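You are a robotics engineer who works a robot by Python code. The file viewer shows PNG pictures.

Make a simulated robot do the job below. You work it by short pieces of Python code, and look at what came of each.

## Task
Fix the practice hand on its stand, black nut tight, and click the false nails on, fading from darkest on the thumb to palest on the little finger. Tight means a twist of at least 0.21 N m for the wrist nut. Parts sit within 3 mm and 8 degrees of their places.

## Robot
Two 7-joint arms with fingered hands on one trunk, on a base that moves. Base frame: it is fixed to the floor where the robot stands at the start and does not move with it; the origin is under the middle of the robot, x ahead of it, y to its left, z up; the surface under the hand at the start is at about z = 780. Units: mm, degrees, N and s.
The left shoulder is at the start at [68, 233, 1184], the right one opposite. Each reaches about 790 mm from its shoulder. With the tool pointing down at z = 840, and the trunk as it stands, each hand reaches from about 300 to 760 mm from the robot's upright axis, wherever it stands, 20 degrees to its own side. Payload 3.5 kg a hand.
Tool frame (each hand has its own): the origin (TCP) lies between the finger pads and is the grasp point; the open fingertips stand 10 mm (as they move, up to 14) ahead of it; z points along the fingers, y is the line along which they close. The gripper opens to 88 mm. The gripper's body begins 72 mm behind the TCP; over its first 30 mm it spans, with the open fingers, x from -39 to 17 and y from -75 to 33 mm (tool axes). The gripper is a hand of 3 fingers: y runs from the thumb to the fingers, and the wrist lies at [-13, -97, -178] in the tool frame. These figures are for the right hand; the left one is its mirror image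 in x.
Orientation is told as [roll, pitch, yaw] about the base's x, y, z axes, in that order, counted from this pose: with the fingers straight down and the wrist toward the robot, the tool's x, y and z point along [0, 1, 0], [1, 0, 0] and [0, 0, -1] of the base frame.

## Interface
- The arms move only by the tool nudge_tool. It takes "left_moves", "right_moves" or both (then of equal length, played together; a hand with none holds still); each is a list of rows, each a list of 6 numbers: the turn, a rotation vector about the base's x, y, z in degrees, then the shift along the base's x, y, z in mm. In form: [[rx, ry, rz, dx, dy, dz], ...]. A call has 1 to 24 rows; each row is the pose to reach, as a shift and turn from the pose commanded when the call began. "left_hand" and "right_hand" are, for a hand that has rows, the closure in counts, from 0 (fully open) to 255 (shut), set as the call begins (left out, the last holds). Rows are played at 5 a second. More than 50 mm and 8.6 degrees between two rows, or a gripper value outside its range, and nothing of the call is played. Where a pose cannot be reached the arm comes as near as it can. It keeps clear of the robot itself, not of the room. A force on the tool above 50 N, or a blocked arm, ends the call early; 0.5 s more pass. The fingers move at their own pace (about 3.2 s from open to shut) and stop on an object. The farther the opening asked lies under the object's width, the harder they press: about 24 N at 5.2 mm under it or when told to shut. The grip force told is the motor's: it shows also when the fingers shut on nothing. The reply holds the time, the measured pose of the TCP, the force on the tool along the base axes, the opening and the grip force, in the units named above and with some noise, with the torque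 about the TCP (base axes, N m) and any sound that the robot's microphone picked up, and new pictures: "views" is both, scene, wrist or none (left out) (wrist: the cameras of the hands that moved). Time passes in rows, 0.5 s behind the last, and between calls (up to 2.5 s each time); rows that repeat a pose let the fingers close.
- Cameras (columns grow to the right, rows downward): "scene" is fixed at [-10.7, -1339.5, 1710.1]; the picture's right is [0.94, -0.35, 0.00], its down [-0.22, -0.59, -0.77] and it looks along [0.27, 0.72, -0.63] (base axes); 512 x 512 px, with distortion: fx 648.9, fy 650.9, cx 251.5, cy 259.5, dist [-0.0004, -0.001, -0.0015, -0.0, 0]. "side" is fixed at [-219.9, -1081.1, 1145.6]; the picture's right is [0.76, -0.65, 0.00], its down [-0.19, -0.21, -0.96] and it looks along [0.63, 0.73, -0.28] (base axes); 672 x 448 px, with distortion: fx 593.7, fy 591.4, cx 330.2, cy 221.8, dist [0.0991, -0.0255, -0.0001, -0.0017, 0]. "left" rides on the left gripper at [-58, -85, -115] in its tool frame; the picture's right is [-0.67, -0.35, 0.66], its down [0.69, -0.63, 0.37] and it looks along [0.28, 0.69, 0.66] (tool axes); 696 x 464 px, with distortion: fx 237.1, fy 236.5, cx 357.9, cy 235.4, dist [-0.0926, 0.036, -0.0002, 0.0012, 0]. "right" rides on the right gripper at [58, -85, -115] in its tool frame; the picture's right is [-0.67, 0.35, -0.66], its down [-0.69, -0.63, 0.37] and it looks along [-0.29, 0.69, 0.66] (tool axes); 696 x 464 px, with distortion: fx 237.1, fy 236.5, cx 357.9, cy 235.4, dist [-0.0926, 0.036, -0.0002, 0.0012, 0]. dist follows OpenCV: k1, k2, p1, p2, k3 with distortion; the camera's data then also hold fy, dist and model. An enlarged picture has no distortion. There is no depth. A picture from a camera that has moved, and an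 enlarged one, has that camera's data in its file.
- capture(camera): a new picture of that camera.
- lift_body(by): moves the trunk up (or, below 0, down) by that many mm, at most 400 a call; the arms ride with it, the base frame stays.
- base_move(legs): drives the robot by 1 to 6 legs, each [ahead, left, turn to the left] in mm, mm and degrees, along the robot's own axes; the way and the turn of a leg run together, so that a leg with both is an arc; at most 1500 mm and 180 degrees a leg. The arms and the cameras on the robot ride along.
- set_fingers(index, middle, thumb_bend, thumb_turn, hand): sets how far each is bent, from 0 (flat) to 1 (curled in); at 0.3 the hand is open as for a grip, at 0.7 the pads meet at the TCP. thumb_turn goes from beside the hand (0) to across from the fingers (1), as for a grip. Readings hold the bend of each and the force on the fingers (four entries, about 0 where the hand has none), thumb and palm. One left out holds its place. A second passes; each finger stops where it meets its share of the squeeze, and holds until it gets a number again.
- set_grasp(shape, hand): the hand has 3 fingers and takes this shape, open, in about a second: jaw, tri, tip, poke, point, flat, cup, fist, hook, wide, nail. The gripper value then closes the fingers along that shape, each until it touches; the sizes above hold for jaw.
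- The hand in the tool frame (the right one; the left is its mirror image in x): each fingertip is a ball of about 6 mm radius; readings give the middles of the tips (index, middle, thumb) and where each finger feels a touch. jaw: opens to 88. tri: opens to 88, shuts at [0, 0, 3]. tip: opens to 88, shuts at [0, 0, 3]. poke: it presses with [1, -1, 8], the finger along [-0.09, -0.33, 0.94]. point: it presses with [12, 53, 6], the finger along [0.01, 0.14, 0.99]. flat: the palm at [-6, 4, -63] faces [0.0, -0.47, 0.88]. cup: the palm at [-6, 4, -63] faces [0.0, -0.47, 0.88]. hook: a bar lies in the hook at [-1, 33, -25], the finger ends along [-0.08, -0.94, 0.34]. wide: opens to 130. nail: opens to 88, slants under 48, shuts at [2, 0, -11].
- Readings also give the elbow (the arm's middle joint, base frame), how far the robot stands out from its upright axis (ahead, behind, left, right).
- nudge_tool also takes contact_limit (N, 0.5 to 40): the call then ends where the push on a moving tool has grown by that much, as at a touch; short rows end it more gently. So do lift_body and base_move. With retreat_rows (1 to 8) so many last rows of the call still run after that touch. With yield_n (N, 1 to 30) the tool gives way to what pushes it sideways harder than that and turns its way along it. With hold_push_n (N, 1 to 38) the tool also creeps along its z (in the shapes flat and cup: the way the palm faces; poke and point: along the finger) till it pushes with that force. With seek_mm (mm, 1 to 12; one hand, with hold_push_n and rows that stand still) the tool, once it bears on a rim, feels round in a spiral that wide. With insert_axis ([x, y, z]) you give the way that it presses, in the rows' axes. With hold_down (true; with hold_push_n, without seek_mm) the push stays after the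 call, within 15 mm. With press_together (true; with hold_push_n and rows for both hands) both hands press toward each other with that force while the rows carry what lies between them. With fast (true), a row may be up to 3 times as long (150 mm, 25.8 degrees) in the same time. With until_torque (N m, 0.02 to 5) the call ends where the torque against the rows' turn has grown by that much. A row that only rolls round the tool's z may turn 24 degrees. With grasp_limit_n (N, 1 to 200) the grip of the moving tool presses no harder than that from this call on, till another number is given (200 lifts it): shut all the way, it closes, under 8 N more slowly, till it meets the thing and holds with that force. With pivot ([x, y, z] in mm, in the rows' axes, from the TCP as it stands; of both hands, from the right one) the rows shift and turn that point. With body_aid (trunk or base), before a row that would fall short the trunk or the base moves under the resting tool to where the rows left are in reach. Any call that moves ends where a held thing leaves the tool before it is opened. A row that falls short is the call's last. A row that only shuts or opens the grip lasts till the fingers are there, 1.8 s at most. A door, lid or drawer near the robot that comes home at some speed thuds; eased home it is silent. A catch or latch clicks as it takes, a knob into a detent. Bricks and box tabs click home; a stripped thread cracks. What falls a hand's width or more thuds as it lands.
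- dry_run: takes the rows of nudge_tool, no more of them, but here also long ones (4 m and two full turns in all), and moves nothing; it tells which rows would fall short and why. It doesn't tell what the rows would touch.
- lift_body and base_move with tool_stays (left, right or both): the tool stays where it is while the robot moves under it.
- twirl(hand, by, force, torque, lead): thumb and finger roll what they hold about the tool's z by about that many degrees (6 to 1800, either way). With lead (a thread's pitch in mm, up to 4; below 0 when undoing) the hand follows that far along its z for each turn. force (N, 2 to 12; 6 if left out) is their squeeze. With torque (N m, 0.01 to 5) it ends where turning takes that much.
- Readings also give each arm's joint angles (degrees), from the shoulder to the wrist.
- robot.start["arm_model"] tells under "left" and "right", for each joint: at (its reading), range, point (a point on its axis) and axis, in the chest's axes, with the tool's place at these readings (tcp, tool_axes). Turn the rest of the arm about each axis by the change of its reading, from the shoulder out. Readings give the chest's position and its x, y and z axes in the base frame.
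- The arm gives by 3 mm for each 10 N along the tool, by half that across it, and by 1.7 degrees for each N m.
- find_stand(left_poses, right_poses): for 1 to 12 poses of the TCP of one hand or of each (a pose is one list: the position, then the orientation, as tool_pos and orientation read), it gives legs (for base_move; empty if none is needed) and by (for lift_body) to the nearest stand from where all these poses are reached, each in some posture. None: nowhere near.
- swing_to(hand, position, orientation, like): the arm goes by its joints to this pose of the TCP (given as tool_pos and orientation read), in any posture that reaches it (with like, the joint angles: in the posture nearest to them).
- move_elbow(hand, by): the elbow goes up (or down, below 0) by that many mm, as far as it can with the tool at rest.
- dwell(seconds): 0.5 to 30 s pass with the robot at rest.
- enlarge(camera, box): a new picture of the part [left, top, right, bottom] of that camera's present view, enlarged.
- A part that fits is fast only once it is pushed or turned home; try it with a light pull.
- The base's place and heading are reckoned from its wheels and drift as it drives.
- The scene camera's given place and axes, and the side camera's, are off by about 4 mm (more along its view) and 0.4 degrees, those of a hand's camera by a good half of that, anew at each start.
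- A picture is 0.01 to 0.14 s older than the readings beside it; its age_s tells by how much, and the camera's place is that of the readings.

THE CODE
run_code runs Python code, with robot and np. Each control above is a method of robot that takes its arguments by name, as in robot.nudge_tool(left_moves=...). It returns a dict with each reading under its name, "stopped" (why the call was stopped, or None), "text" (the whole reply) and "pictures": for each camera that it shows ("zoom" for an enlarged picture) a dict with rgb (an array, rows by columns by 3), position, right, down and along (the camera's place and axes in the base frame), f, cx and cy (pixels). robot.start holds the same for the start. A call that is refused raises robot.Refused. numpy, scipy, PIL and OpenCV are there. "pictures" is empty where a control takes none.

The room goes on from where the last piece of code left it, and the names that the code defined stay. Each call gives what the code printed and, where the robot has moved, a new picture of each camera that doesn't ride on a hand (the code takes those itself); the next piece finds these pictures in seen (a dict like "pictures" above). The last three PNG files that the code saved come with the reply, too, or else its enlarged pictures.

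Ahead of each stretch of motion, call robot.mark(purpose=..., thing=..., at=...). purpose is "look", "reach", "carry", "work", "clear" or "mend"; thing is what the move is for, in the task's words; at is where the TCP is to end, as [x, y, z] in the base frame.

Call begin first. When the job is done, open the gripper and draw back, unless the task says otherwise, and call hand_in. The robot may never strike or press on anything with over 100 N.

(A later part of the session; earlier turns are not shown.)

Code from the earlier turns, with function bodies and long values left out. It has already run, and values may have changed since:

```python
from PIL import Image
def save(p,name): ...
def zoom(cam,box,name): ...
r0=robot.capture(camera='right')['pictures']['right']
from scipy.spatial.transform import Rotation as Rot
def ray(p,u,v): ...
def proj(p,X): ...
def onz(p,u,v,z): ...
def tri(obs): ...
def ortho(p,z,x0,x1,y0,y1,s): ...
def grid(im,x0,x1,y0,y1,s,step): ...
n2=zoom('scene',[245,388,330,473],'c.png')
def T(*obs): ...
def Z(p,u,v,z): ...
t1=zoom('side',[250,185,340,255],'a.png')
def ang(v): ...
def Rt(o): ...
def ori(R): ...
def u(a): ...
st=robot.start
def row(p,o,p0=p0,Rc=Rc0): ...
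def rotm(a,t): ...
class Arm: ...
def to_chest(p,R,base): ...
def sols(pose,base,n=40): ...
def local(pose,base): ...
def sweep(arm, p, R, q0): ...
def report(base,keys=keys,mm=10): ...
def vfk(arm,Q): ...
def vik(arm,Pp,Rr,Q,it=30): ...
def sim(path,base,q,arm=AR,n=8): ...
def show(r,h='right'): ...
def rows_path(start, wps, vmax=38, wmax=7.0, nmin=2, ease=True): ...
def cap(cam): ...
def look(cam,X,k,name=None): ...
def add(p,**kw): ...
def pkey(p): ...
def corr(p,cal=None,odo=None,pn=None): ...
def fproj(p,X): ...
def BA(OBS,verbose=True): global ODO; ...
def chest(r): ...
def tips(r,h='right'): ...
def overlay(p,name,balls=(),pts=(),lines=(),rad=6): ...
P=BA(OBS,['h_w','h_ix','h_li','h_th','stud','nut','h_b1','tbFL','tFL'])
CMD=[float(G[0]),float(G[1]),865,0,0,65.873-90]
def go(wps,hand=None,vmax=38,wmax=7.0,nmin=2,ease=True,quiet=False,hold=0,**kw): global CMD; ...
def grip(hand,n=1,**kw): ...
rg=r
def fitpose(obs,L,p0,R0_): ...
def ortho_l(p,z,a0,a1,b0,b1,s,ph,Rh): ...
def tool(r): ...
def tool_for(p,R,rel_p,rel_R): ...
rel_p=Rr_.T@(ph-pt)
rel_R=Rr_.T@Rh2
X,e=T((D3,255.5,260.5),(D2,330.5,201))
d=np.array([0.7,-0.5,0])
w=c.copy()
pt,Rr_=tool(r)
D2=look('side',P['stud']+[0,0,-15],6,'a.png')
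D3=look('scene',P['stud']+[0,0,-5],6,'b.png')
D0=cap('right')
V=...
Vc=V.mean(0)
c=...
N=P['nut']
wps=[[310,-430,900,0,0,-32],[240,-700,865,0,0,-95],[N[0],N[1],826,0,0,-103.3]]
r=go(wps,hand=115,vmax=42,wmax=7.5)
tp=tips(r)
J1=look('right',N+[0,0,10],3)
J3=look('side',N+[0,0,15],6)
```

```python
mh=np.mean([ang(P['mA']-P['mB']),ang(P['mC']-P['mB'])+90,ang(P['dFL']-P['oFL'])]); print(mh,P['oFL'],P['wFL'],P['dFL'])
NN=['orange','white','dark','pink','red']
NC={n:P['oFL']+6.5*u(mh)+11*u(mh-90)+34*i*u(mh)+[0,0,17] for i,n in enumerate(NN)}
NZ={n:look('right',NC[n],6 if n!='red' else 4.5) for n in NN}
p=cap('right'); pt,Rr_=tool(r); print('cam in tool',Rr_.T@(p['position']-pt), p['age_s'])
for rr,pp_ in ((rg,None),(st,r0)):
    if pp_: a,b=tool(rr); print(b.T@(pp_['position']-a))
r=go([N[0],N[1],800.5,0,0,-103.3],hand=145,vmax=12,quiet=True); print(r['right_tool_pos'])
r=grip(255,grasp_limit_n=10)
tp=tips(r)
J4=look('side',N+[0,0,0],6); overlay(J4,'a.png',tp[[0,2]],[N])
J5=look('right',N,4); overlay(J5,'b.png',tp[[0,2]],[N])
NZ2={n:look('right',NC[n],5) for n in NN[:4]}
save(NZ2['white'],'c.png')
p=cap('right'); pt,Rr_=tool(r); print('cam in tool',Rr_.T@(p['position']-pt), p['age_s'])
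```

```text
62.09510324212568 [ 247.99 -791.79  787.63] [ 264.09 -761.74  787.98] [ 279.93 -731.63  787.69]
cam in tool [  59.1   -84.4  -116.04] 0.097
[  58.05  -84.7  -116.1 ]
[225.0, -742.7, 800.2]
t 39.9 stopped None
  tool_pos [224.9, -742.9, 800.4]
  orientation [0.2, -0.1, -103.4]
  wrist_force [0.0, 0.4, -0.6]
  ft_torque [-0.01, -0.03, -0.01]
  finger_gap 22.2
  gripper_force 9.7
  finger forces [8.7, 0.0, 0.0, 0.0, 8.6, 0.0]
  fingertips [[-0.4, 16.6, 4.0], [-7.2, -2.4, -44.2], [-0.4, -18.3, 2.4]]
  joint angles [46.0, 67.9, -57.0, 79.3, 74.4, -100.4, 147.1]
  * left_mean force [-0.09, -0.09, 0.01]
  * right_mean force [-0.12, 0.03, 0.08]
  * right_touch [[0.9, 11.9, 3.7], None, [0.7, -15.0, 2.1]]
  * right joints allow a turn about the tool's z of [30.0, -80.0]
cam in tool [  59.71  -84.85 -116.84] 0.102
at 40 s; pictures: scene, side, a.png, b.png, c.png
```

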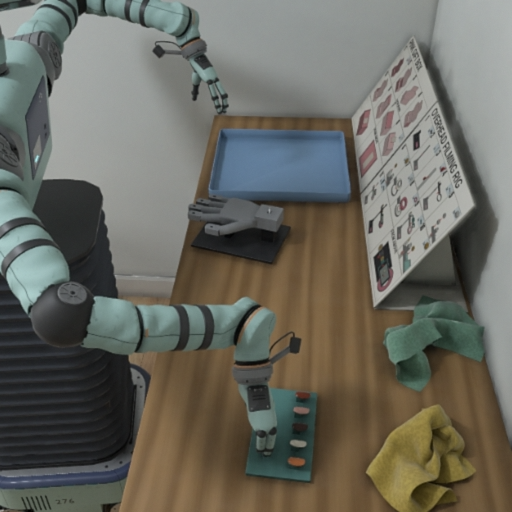

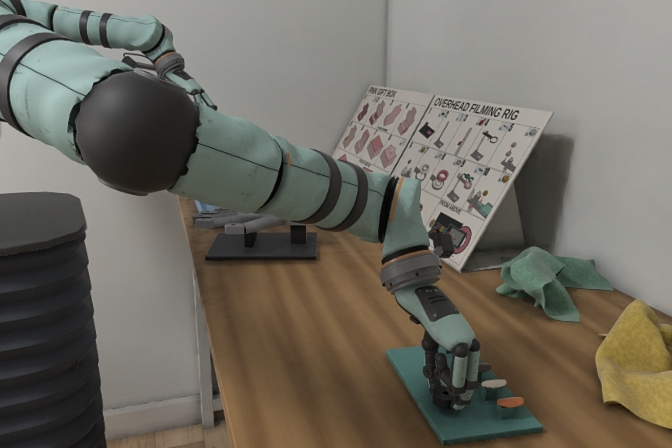

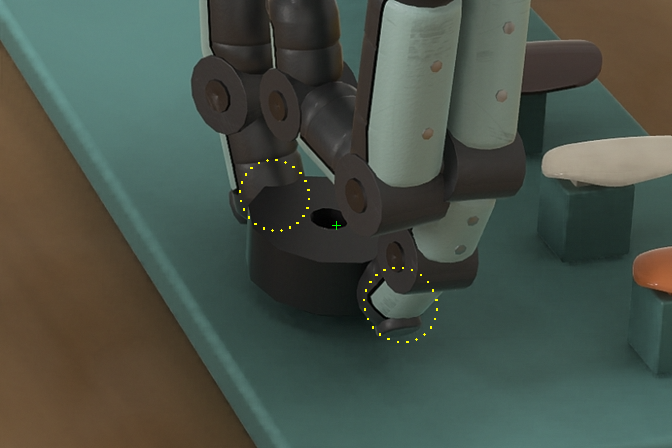

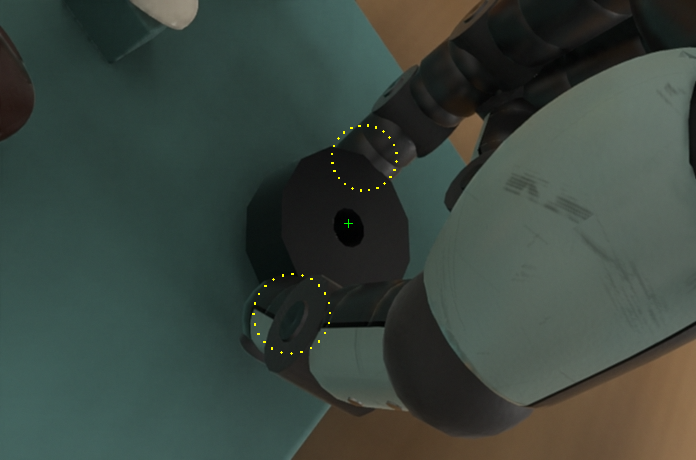

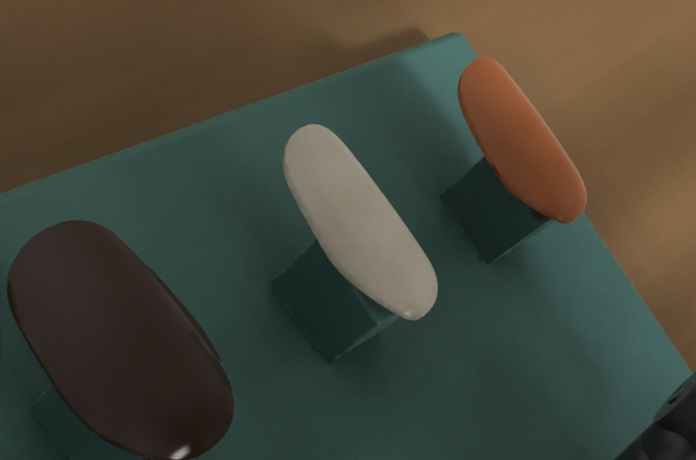

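```python
LOG=[]
def camR(p):
    R=np.stack([p['right'],p['down'],p['along']],1); U,_,Vt=np.linalg.svd(R); return U@Vt
def log(r,p=None):
    p=p or cap('right'); a,b=tool(r); LOG.append((b.T@(p['position']-a),b.T@camR(p)))
log(st,r0); log(r)
def ctool(p=None):
    p=p or cap('right'); t=np.mean([l[0] for l in LOG],0); R=Rot.from_matrix([l[1] for l in LOG]).mean().as_matrix()
    Rtool=camR(p)@R.T; return p['position']-Rtool@t,Rtool
X,e=T((J4,328.5,218),(J5,349,228)); a,b=ctool(); nut_rel=b.T@(X-a); print(X,e,nut_rel)
ny=-5
tgt=np.array([442.6,-207.9,0])-Rt([0,0,ny])@nut_rel
wps=[[N[0]+2,N[1]+4,835,0,0,-101],[320,-480,900,0,0,-50],[425,-250,905,0,0,-10],[tgt[0],tgt[1],893,0,0,ny]]
print(robot.dry_run(right_moves=rows_path(CMD,wps,40,7)[0])['text'])
robot.mark(purpose='carry',thing='black nut',at=[float(tgt[0]),float(tgt[1]),884])
r=go(wps,vmax=40,wmax=7); log(r)
a,b=ctool(); print(a,ori(b)); X=a+b@nut_rel
K1=look('side',P['stud'],6); overlay(K1,'a.png',[],[X,P['stud']])
K2=look('left',P['stud'],6); overlay(K2,'b.png',[],[X,P['stud']])
K3=look('right',P['stud']+[0,0,10],4); overlay(K3,'c.png',[],[X,P['stud']])
for K in (K1,K2,K3): print(proj(corr(K),[X,P['stud']]))
```

```text
[ 224.63 -740.51  802.51] [0.35 0.35] [-1.35 -2.3  -1.5 ]
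every row is in reach
right fingertips at the last pose, as now bent (base frame): [[461.0, -208.0, 890.0], [441.0, -214.0, 937.0], [426.0, -205.0, 891.0]]
t 44.2 stopped None
  tool_pos [444.2, -207.2, 891.9]
  orientation [-0.3, 0.1, -5.2]
  wrist_force [0.1, 0.7, -0.9]
  ft_torque [0.02, -0.04, 0.0]
  finger_gap 19.7
  gripper_force 10.2
  finger forces [9.0, 0.0, 0.0, 0.0, 9.1, 0.1]
  fingertips [[0.0, 16.0, 4.0], [-7.0, -2.1, -48.7], [-0.4, -18.3, 2.4]]
  joint angles [75.0, 19.1, -65.3, 80.8, 62.0, -89.8, 92.2]
  * right_touch [[-0.2, 11.8, 3.9], None, [-0.8, -15.5, 2.0]]
  * right joints allow a turn about the tool's z of [70.0, -100.0]
[ 444.91 -208.64  892.14] [-0.19  0.03 -5.14]
[[336.98 158.8 ]
 [334.61 224.57]]
[[304.03 186.69]
 [346.55 237.15]]
[[401.68 212.81]
 [318.92 235.07]]
at 44 s; pictures: scene, side, a.png, b.png, c.png
```

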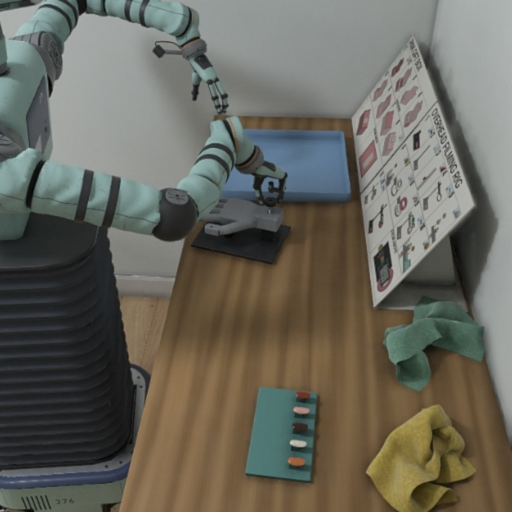

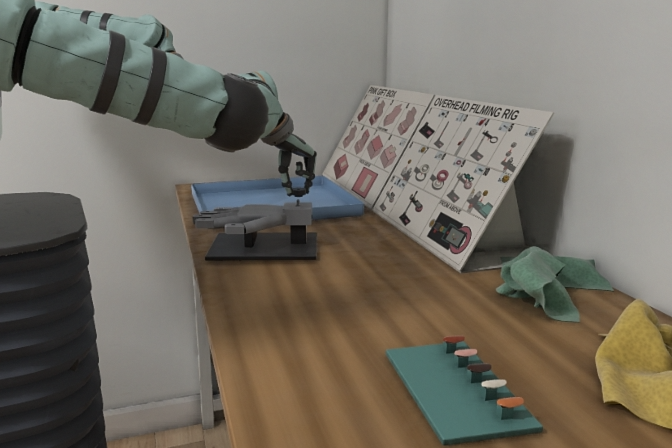

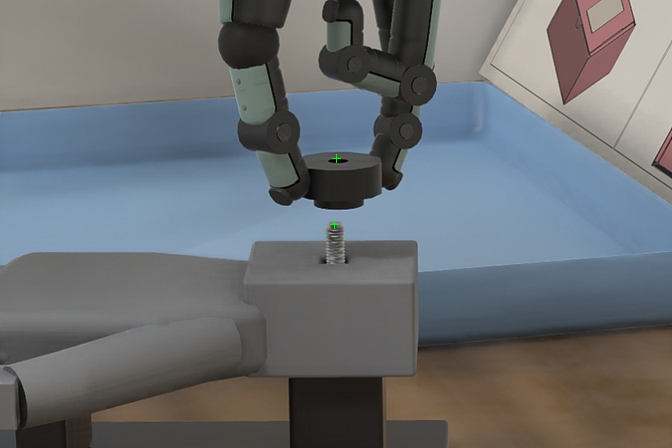

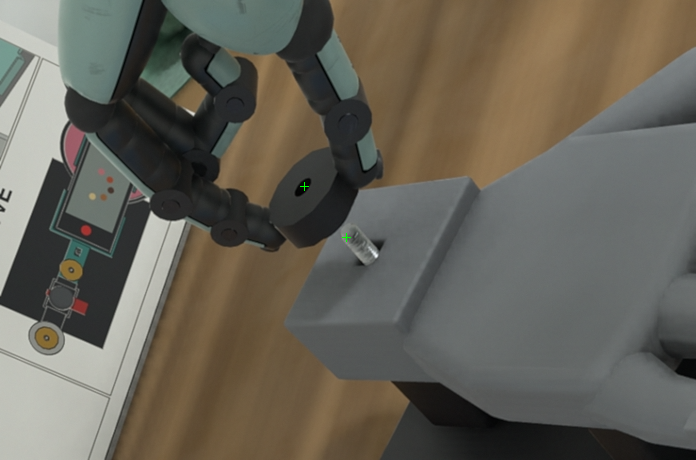

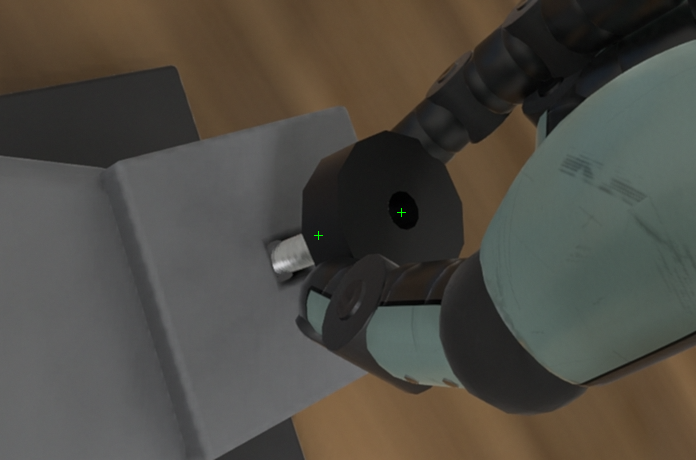

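```python
Xn,e=T((K1,338,160),(K2,303,187),(K3,403,210)); print('nut',Xn,e)
Xs,e=T((K1,335,224),(K2,349,232)); print('stud',Xs,e)
Xh,e=T((K1,333.5,261),(K2,368,255),(K3,286,260)); print('hole',Xh,e)
g=np.asarray(t1['rgb']).astype(float).mean(2)[98:160,347:353].mean(1); g-=g.mean()
fr=np.linspace(0.08,0.45,400); sp=np.abs(np.exp(-2j*np.pi*np.outer(fr,np.arange(len(g))))@g); f0=fr[sp.argmax()]
sc_=np.linalg.norm(np.diff(proj(corr(t1),[P['stud'],P['stud']-[0,0,10]]),axis=0))/10; print('pitch',1/f0/sc_)
def crop(p,box,k,name): Image.fromarray(np.asarray(p['rgb']).astype('uint8')).crop(box).resize(((box[2]-box[0])*k,(box[3]-box[1])*k),Image.BICUBIC).save(name)
crop(t1,(320,85,390,185),7,'a.png'); crop(K2,(260,140,400,280),5,'b.png'); crop(K1,(270,140,410,280),5,'c.png')
```

```text
nut [ 442.95 -209.93  893.49] [0.29 0.19 0.24]
stud [ 441.42 -209.33  872.28] [0.27 0.27]
hole [ 441.04 -209.4   860.67] [0.33 0.76 0.45]
pitch 0.9930961662275052
at 44 s; pictures: a.png, b.png, c.png
```

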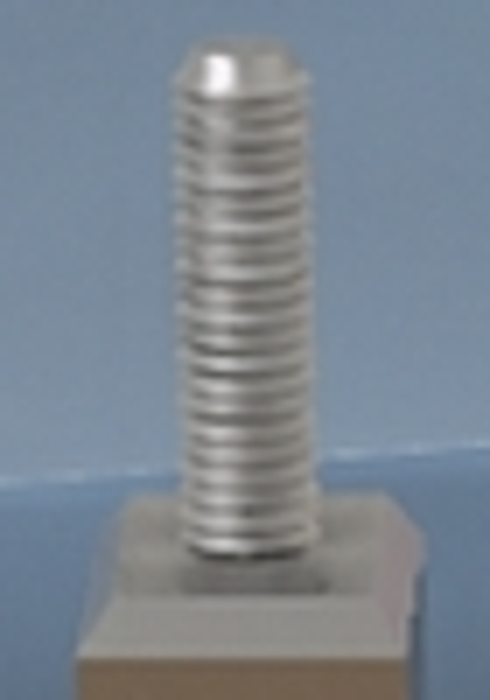

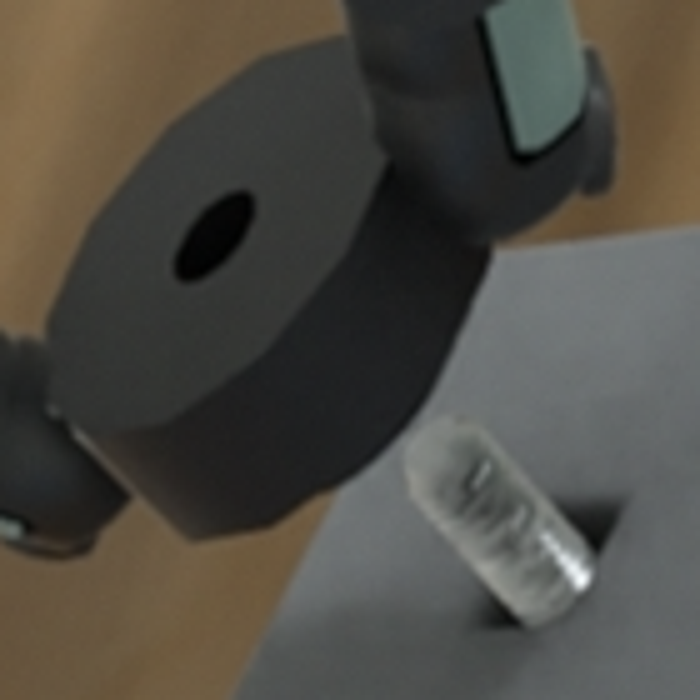

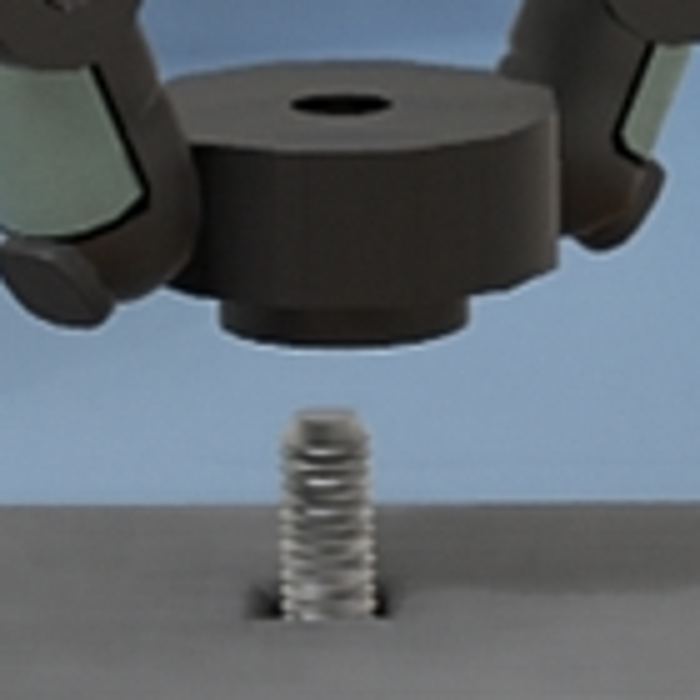

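```python
a0,b0=ctool(); nut_rel=b0.T@(Xn-a0)
c=np.array(CMD); c[:2]+=[-1.3,0.5]; w=c.copy(); w[2]-=3; c[2]-=15
r=go([w,c],vmax=1.5,contact_limit=3); log(r)
a,b=ctool(); print(a,a-a0,ori(b)); X=a+b@nut_rel; print(X)
K1=look('side',P['stud'],6); K2=look('left',P['stud'],6); K3=look('right',P['stud']+[0,0,10],4); overlay(K3,'c.png',[],[X,Xs])
crop(K2,(260,140,400,280),5,'b.png'); crop(K1,(270,140,410,280),5,'a.png')
```

```text
t 47.1 stopped None
  tool_pos [443.5, -207.8, 879.1]
  orientation [-0.3, 0.1, -5.2]
  wrist_force [2.2, -0.6, -0.4]
  ft_torque [-0.01, -0.06, 0.02]
  finger_gap 19.4
  gripper_force 9.7
  finger forces [10.5, 0.1, 0.0, 0.1, 8.7, 0.0]
  fingertips [[0.0, 16.0, 4.0], [-7.0, -2.1, -48.7], [-0.3, -18.2, 2.4]]
  joint angles [73.7, 18.7, -66.1, 80.4, 60.1, -88.5, 92.3]
  * right_touch [[-0.1, 13.1, 4.0], None, [0.0, -14.2, 1.7]]
  * right joints allow a turn about the tool's z of [70.0, -100.0]
[ 442.63 -207.65  879.07] [ -2.28   0.98 -13.08] [-0.14  0.09 -5.2 ]
[ 440.67 -208.94  880.41]
at 47 s; pictures: scene, side, c.png, b.png, a.png
```

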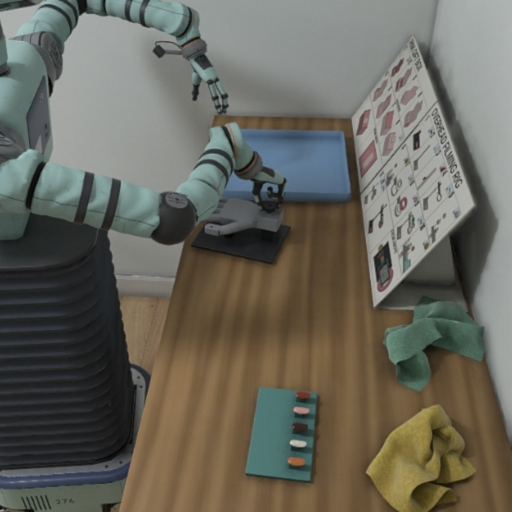

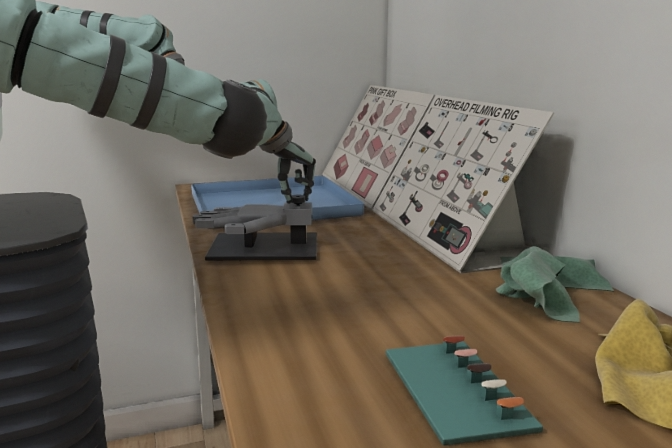

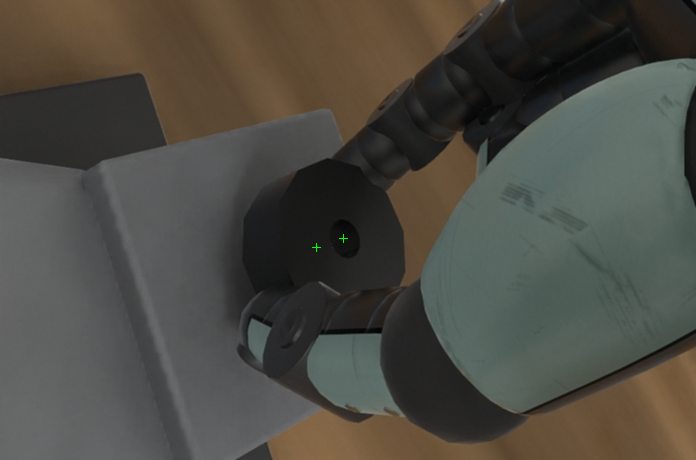

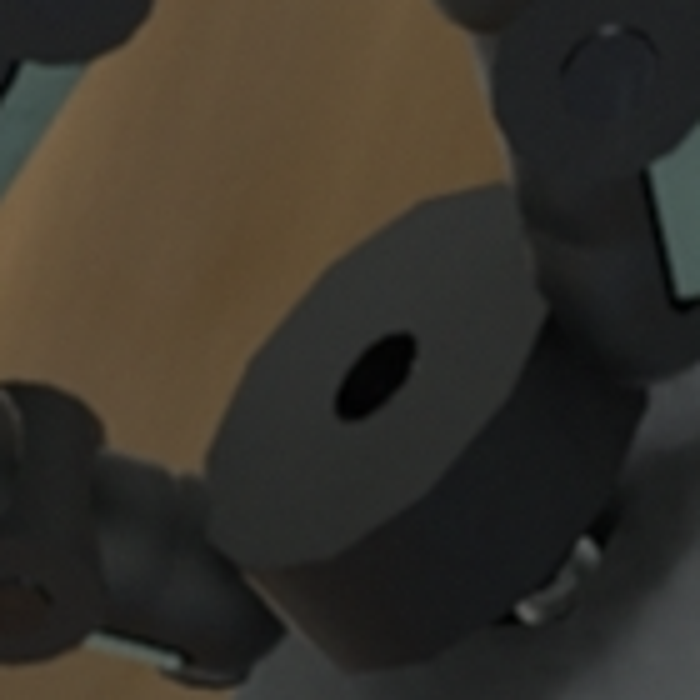

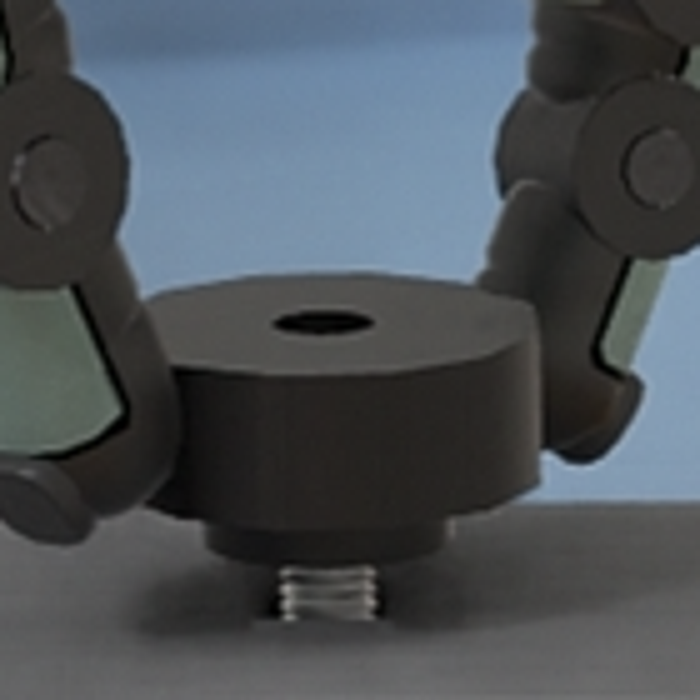

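```python
c=np.array(CMD); c[0]+=0.5; c0=np.array(CMD); c[2]-=6
r=go(c,vmax=1.0,contact_limit=2.5); log(r)
a,b=ctool(); print(a,a-a0,ori(b)); X=a+b@nut_rel; print(X)
K1=look('side',P['stud'],6); crop(K1,(270,140,410,280),5,'a.png')
```

```text
t 48.4 stopped stopped in row 4 (right hand): the force on the tool changed by as much as was asked; the commanded pose now lies on the row's line, as far along as the tool got
  tool_pos [445.0, -206.6, 877.5]
  orientation [-0.3, 0.1, -5.2]
  wrist_force [1.5, 1.0, 0.9]
  ft_torque [0.02, -0.05, -0.03]
  finger_gap 20.9
  gripper_force 10.4
  finger forces [9.6, 0.0, 0.0, 0.0, 9.1, 0.0]
  fingertips [[0.0, 16.0, 4.0], [-7.0, -2.1, -48.7], [-0.6, -18.3, 1.7]]
  joint angles [73.7, 18.6, -66.1, 80.1, 59.9, -88.2, 92.1]
  * right_touch [[0.7, 12.6, 4.6], None, [-0.9, -14.5, 2.4]]
  * right joints allow a turn about the tool's z of [70.0, -100.0]
  * stopped in row 4 (right hand) the force on the tool changed by as much as was asked; the commanded pose now lies on the row's line, as far along as the tool got
[ 443.09 -206.93  877.75] [ -1.82   1.7  -14.39] [-0.23  0.06 -5.2 ]
[ 441.13 -208.22  879.1 ]
at 48 s; pictures: scene, side, a.png
```

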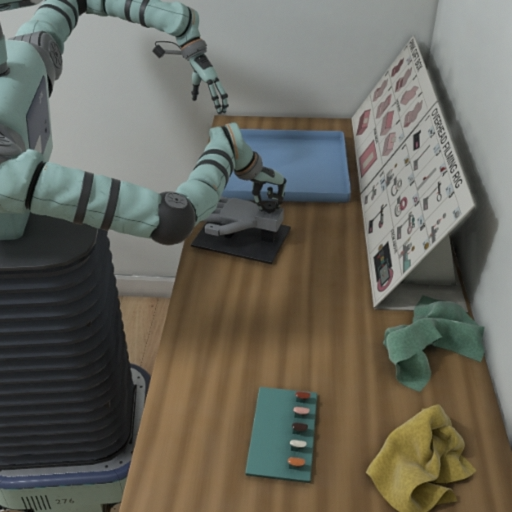

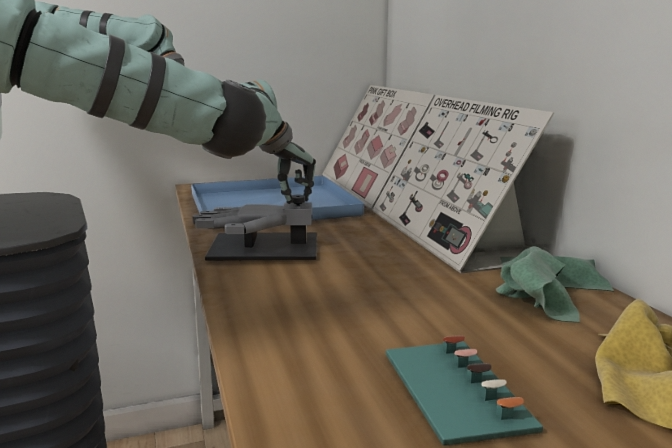

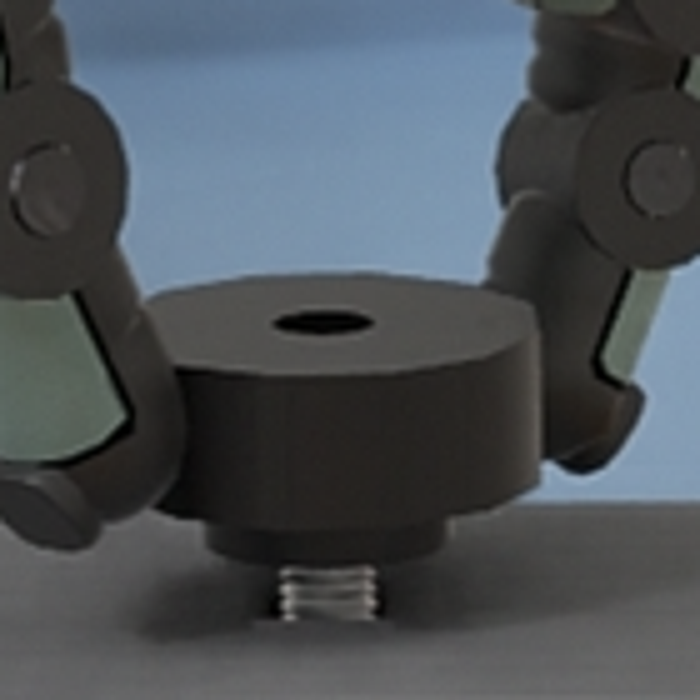

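```python
robot.mark(purpose='work',thing='black nut',at=[444,-207,874])
r=robot.twirl(hand='right',by=360,force=7,torque=0.28,lead=1.0); show(r); log(r)
K1=look('side',P['stud'],6); crop(K1,(270,140,410,280),5,'a.png')
K3=look('right',P['stud']+[0,0,10],4,'b.png')
```

```text
t 68.9 stopped None
  tool_pos [443.2, -207.5, 877.2]
  orientation [-0.3, 0.1, -5.2]
  wrist_force [0.0, 0.4, -0.6]
  ft_torque [0.02, -0.01, 0.02]
  finger_gap 28.3
  gripper_force 0.0
  finger forces [0.0, 0.0, 0.1, 0.0, 0.1, 0.0]
  fingertips [[5.0, 19.9, 4.0], [-7.2, -1.6, -44.7], [-6.1, -22.6, 2.3]]
  joint angles [73.6, 18.5, -66.1, 80.0, 59.8, -88.1, 92.0]
  * fingers rolled 358.0
  * strokes 10
at 69 s; pictures: scene, side, a.png, b.png
```

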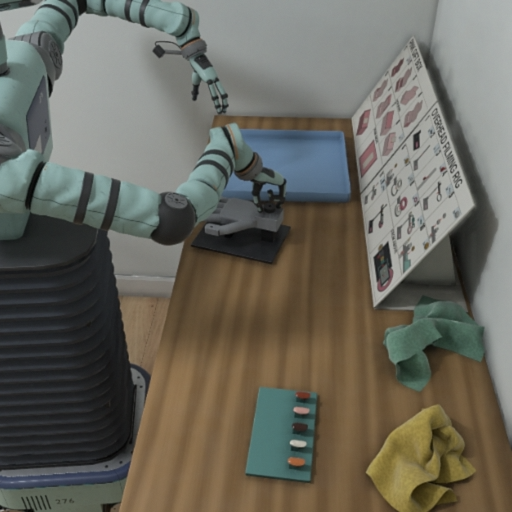

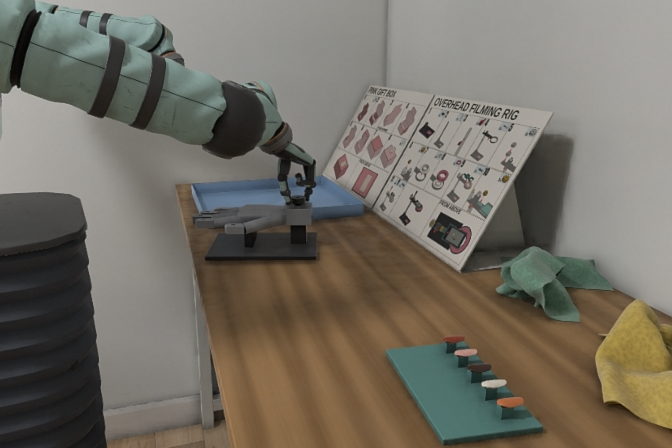

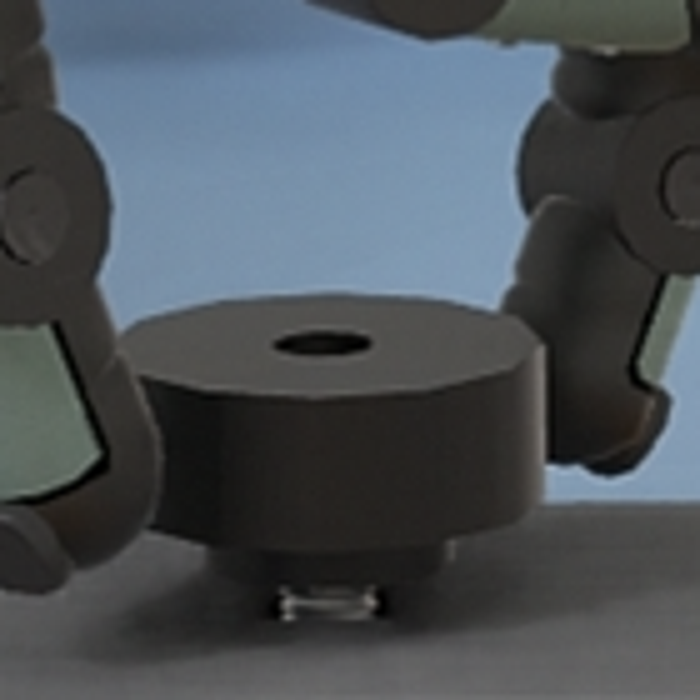

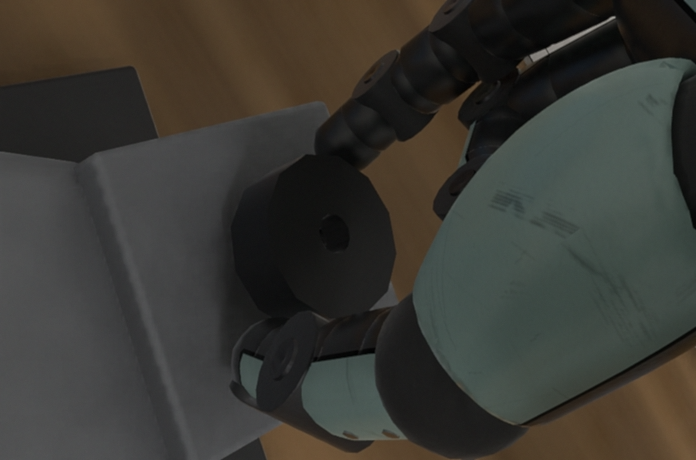

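```python
L0=look('left',[390,-170,820],3)
r=robot.twirl(hand='right',by=1080,force=8,torque=0.28,lead=1.2); show(r); log(r); print([l for l in r['text'].split('\n') if not l.startswith(('left_','right_'))])
K1=look('side',P['stud'],6); crop(K1,(270,140,410,280),5,'a.png')
K3=look('right',P['stud']+[0,0,10],4,'b.png')
L1=look('left',[390,-170,820],3)
Image.fromarray(((L0['rgb'].astype(float)+L1['rgb'])/2).astype('uint8')).save('c.png')
```

```text
t 155.7 stopped the twist at the wrist rose to the torque asked for
  tool_pos [450.0, -215.9, 869.3]
  orientation [0.8, -0.5, 47.0]
  wrist_force [-0.6, -0.1, -0.1]
  ft_torque [-0.04, -0.01, 0.01]
  finger_gap 53.1
  gripper_force 0.1
  finger forces [0.1, 0.0, 0.0, 0.0, 0.1, 0.1]
  fingertips [[-0.1, 31.7, 4.4], [-6.8, -3.1, -39.6], [-0.5, -32.5, 2.0]]
  joint angles [72.5, 23.7, -62.4, 69.0, 90.1, -59.5, 6.9]
  * left_mean force [0.18, -0.09, 0.16]
  * right_mean force [4.08, -0.91, 0.59]
  * fingers rolled 967.0
  * strokes 25
['t: 155.7', 'trunk travel left (down, up): [-244.0, 210.0]', 'robot x, y, heading: [-100.9, -108.6, -15.8]', 'stands out: [597.0, 262.0, 605.0, 337.0]', 'chest position: [-98.1, -110.1, 1167.7]', 'chest axes: [[0.9545, -0.2726, -0.1207], [0.2744, 0.9616, -0.0014], [0.1165, -0.0318, 0.9927]]', 'fingers rolled: 967.0', 'strokes: 25', 'stopped: the twist at the wrist rose to the torque asked for']
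at 156 s; pictures: scene, side, a.png, b.png, c.png
```

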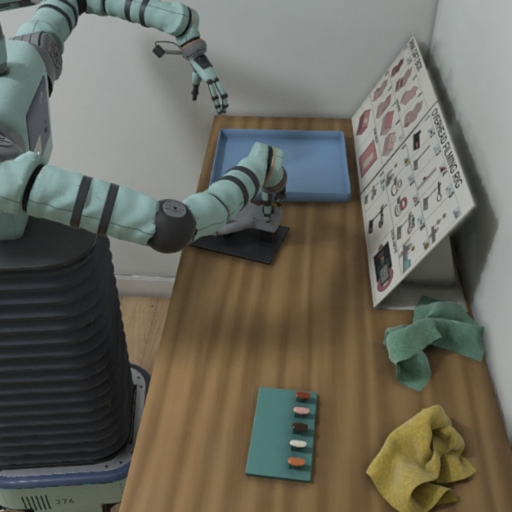

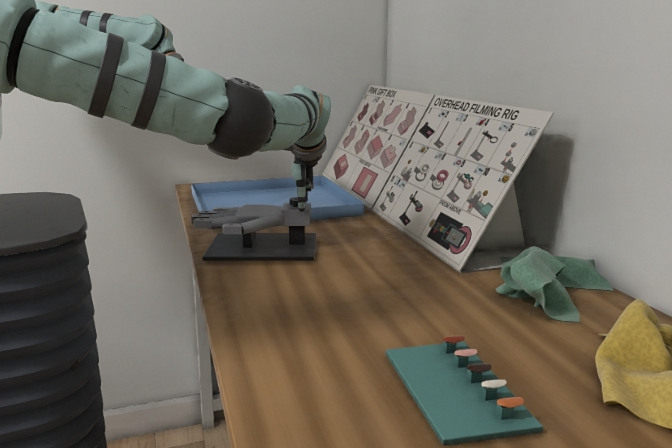

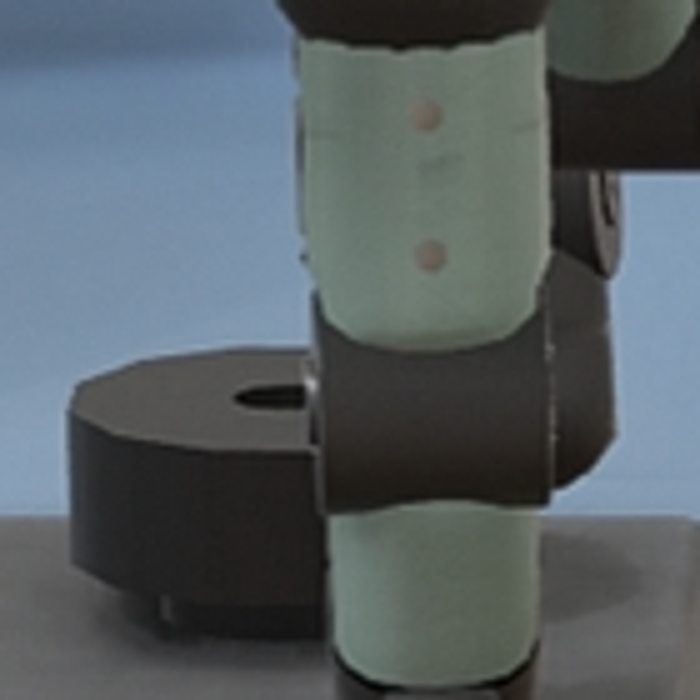

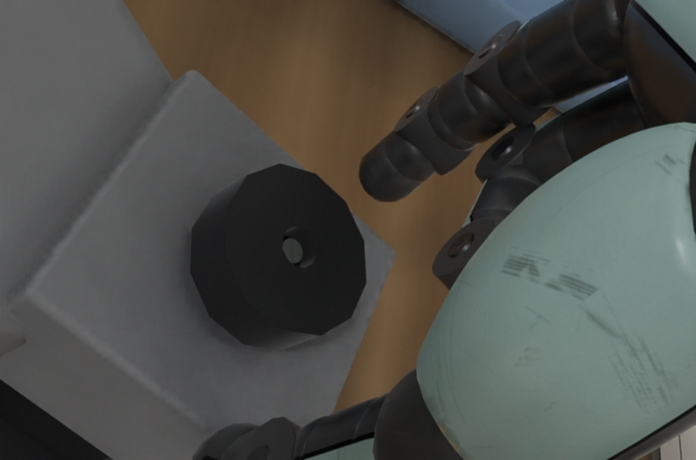

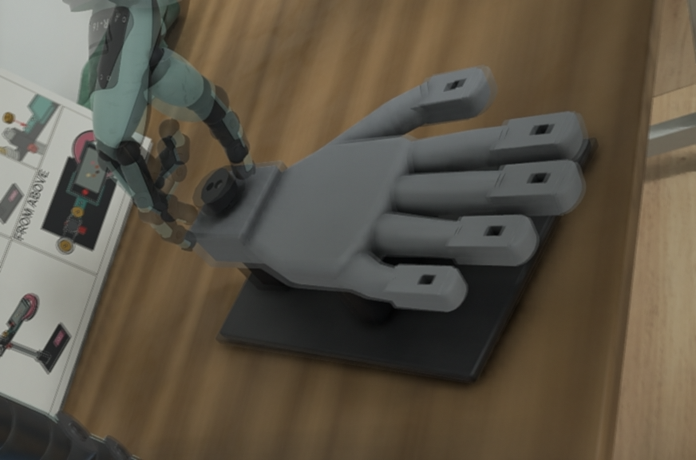

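```python
K2=look('left',P['stud'],6,'a.png')
Xn,e=T((K1,326.6,219.6),(K3,299,247.5)); print(Xn,e,proj(corr(K2),Xn))
def bright(p,box,k,name,g=0.55):
    im=(255*(np.asarray(p['rgb'])/255.)**g).astype('uint8'); Image.fromarray(im).crop(box).resize(((box[2]-box[0])*k,(box[3]-box[1])*k),Image.BICUBIC).save(name)
bright(K3,(180,150,380,360),4,'b.png')
V=np.array([Z(K3,a,b,Xn[2]) for a,b in [(247,174),(281,163),(318,174),(347,202),(365,240),(367,281),(351,316),(320,335)]])
print(np.linalg.norm(V-Xn,axis=1),np.degrees(np.arctan2(*(V-Xn)[:,1::-1].T))%30)
a,b=ctool(); print(a,ori(b))
```

```text
[ 438.26 -209.28  874.39] [0.1 0.1] [[351.76 220.45]]
[14.46 14.38 14.49 14.48 14.53 14.3  14.   14.04] [2.46 2.15 1.35 2.63 4.05 5.   4.28 3.14]
[ 448.34 -214.97  870.19] [ 0.68 -0.5  47.21]
at 156 s; pictures: a.png, b.png
```

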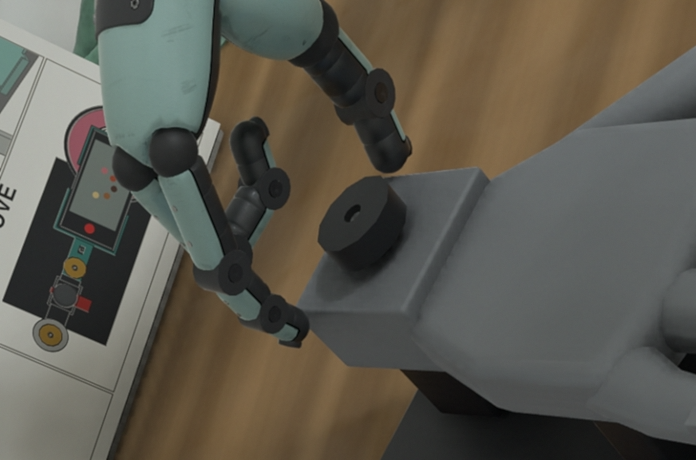

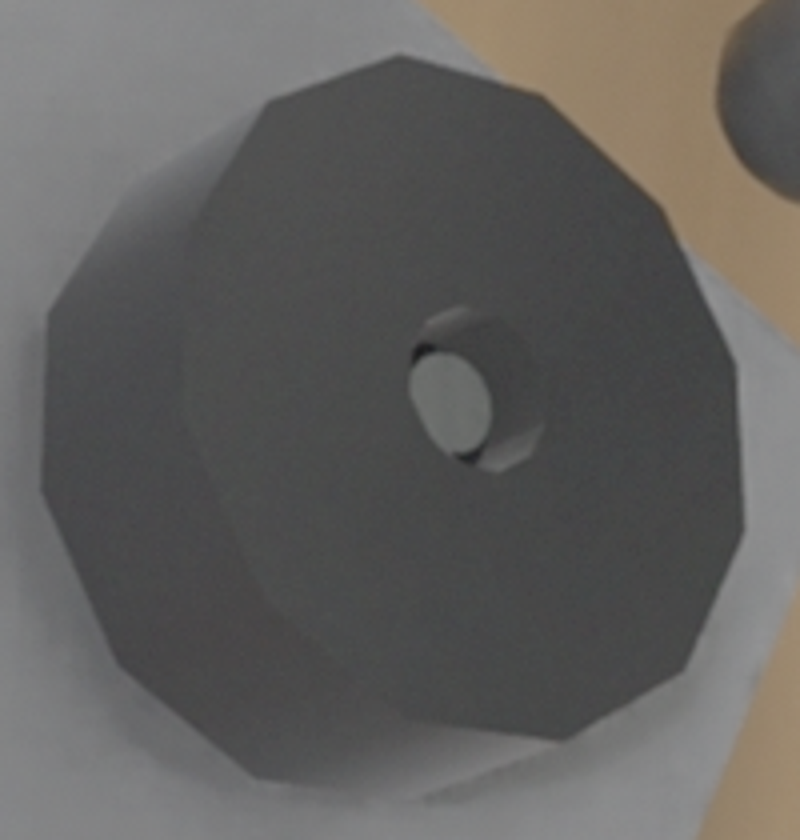

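```python
CMD=[449.0,-215.3,869.8,0.7,-0.5,47.1]
robot.mark(purpose='work',thing='black nut',at=[439,-208.6,873])
r=go([438.9,-208.6,873.2,0,0,48],hand=150,vmax=8,quiet=True); log(r); a,b=ctool(); print(a,r['right_tool_pos'],r['right_fingertips'])
K3=look('right',Xn,4); overlay(K3,'a.png',tips(r)[[0,2]],[Xn]); print(proj(corr(K3),Xn), b.T@(Xn-a))
```

```text
[ 440.48 -209.01  872.97] [441.0, -209.0, 873.0] [[-0.1, 22.4, 4.4], [-6.8, -3.0, -39.7], [0.7, -25.0, 2.5]]
[[350.3  225.91]] [ 1.46 -1.68 -1.42]
at 157 s; pictures: scene, side, a.png
```

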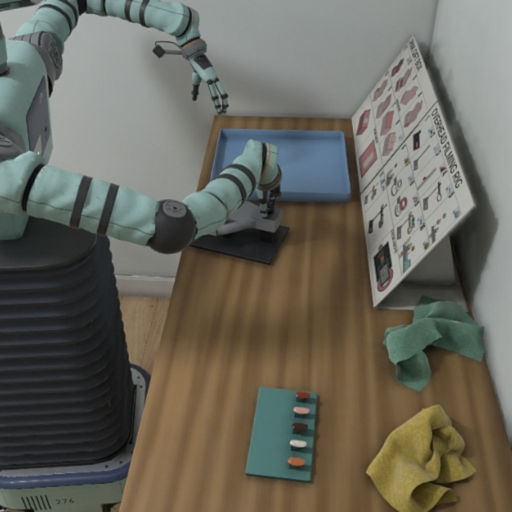

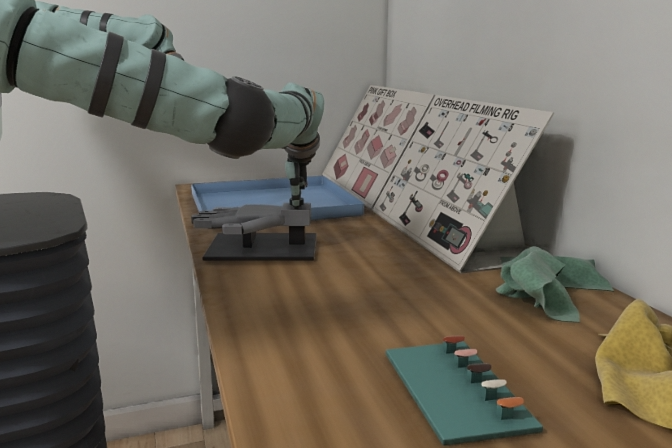

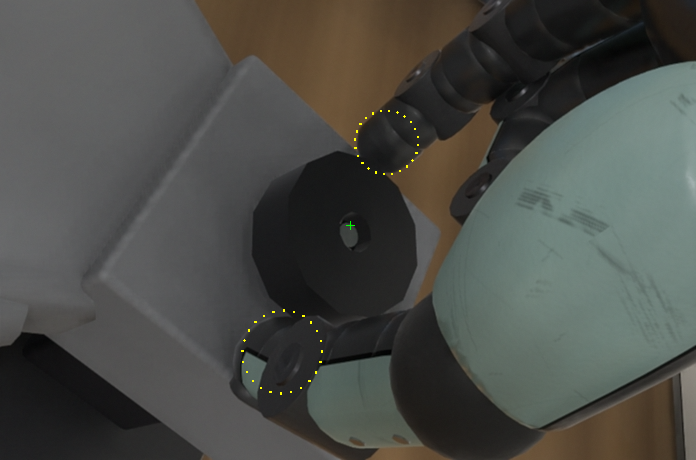

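```python
X=Z(K3,355,231.5,874.6); e=b.T@(X-a); print(e)
d=b@np.array([e[0]+0.3,e[1]+1.2,0]); c=np.array(CMD); c[:2]+=d[:2]
r=go(c,hand=255,grasp_limit_n=200,hold=5); log(r)
Ka=look('right',Xn,4); La=look('left',P['stud'],6)
if np.linalg.norm(r['right_wrist_force'])<6:
    rows=[[0,0,-1.5*i,0,0,0] for i in range(1,13)]
    r=robot.nudge_tool(right_moves=rows,until_torque=0.27,pivot=[float(v) for v in b@np.array([-0.3,-1.2,0])]); show(r)
    Kb=look('right',Xn,4,'a.png'); Lb=look('left',P['stud'],6)
    bright(La,(270,140,440,310),4,'b.png'); bright(Lb,(270,140,440,310),4,'c.png')
```

```text
[ 0.33 -2.02 -1.64]
t 159.1 stopped None
  tool_pos [438.8, -208.3, 873.7]
  orientation [0.2, -0.2, 48.1]
  wrist_force [2.2, 0.5, 0.4]
  ft_torque [0.03, -0.02, -0.01]
  finger_gap 18.9
  gripper_force 24.1
  finger forces [24.0, 0.0, 0.0, 0.0, 21.2, 0.0]
  fingertips [[-0.5, 16.5, 2.7], [-7.6, -2.2, -48.7], [0.2, -16.9, 1.8]]
  joint angles [72.5, 24.8, -63.1, 73.0, 88.7, -60.3, 9.9]
  * left_mean force [-0.09, -0.23, -0.06]
  * right_mean force [2.31, 1.84, -0.13]
  * right_touch [[-0.7, 13.1, 3.3], None, [0.0, -14.2, 2.1]]
  * right joints allow a turn about the tool's z of [130.0, -50.0]
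t 163.1 stopped None
  tool_pos [438.7, -208.3, 873.7]
  orientation [0.4, -0.3, 30.4]
  wrist_force [2.3, 2.3, 0.5]
  ft_torque [0.01, 0.0, 0.25]
  finger_gap 17.9
  gripper_force 23.8
  finger forces [26.1, 0.0, 0.0, 0.0, 23.2, 0.0]
  fingertips [[1.7, 15.7, 3.5], [-7.6, -2.2, -48.7], [-1.8, -16.4, 2.2]]
  joint angles [72.4, 25.5, -65.5, 79.5, 72.2, -62.7, 40.7]
  * right_touch [[0.1, 12.8, 2.7], None, [-0.3, -14.6, 2.0]]
  * right joints allow a turn about the tool's z of [110.0, -70.0]
at 163 s; pictures: scene, side, a.png, b.png, c.png
```

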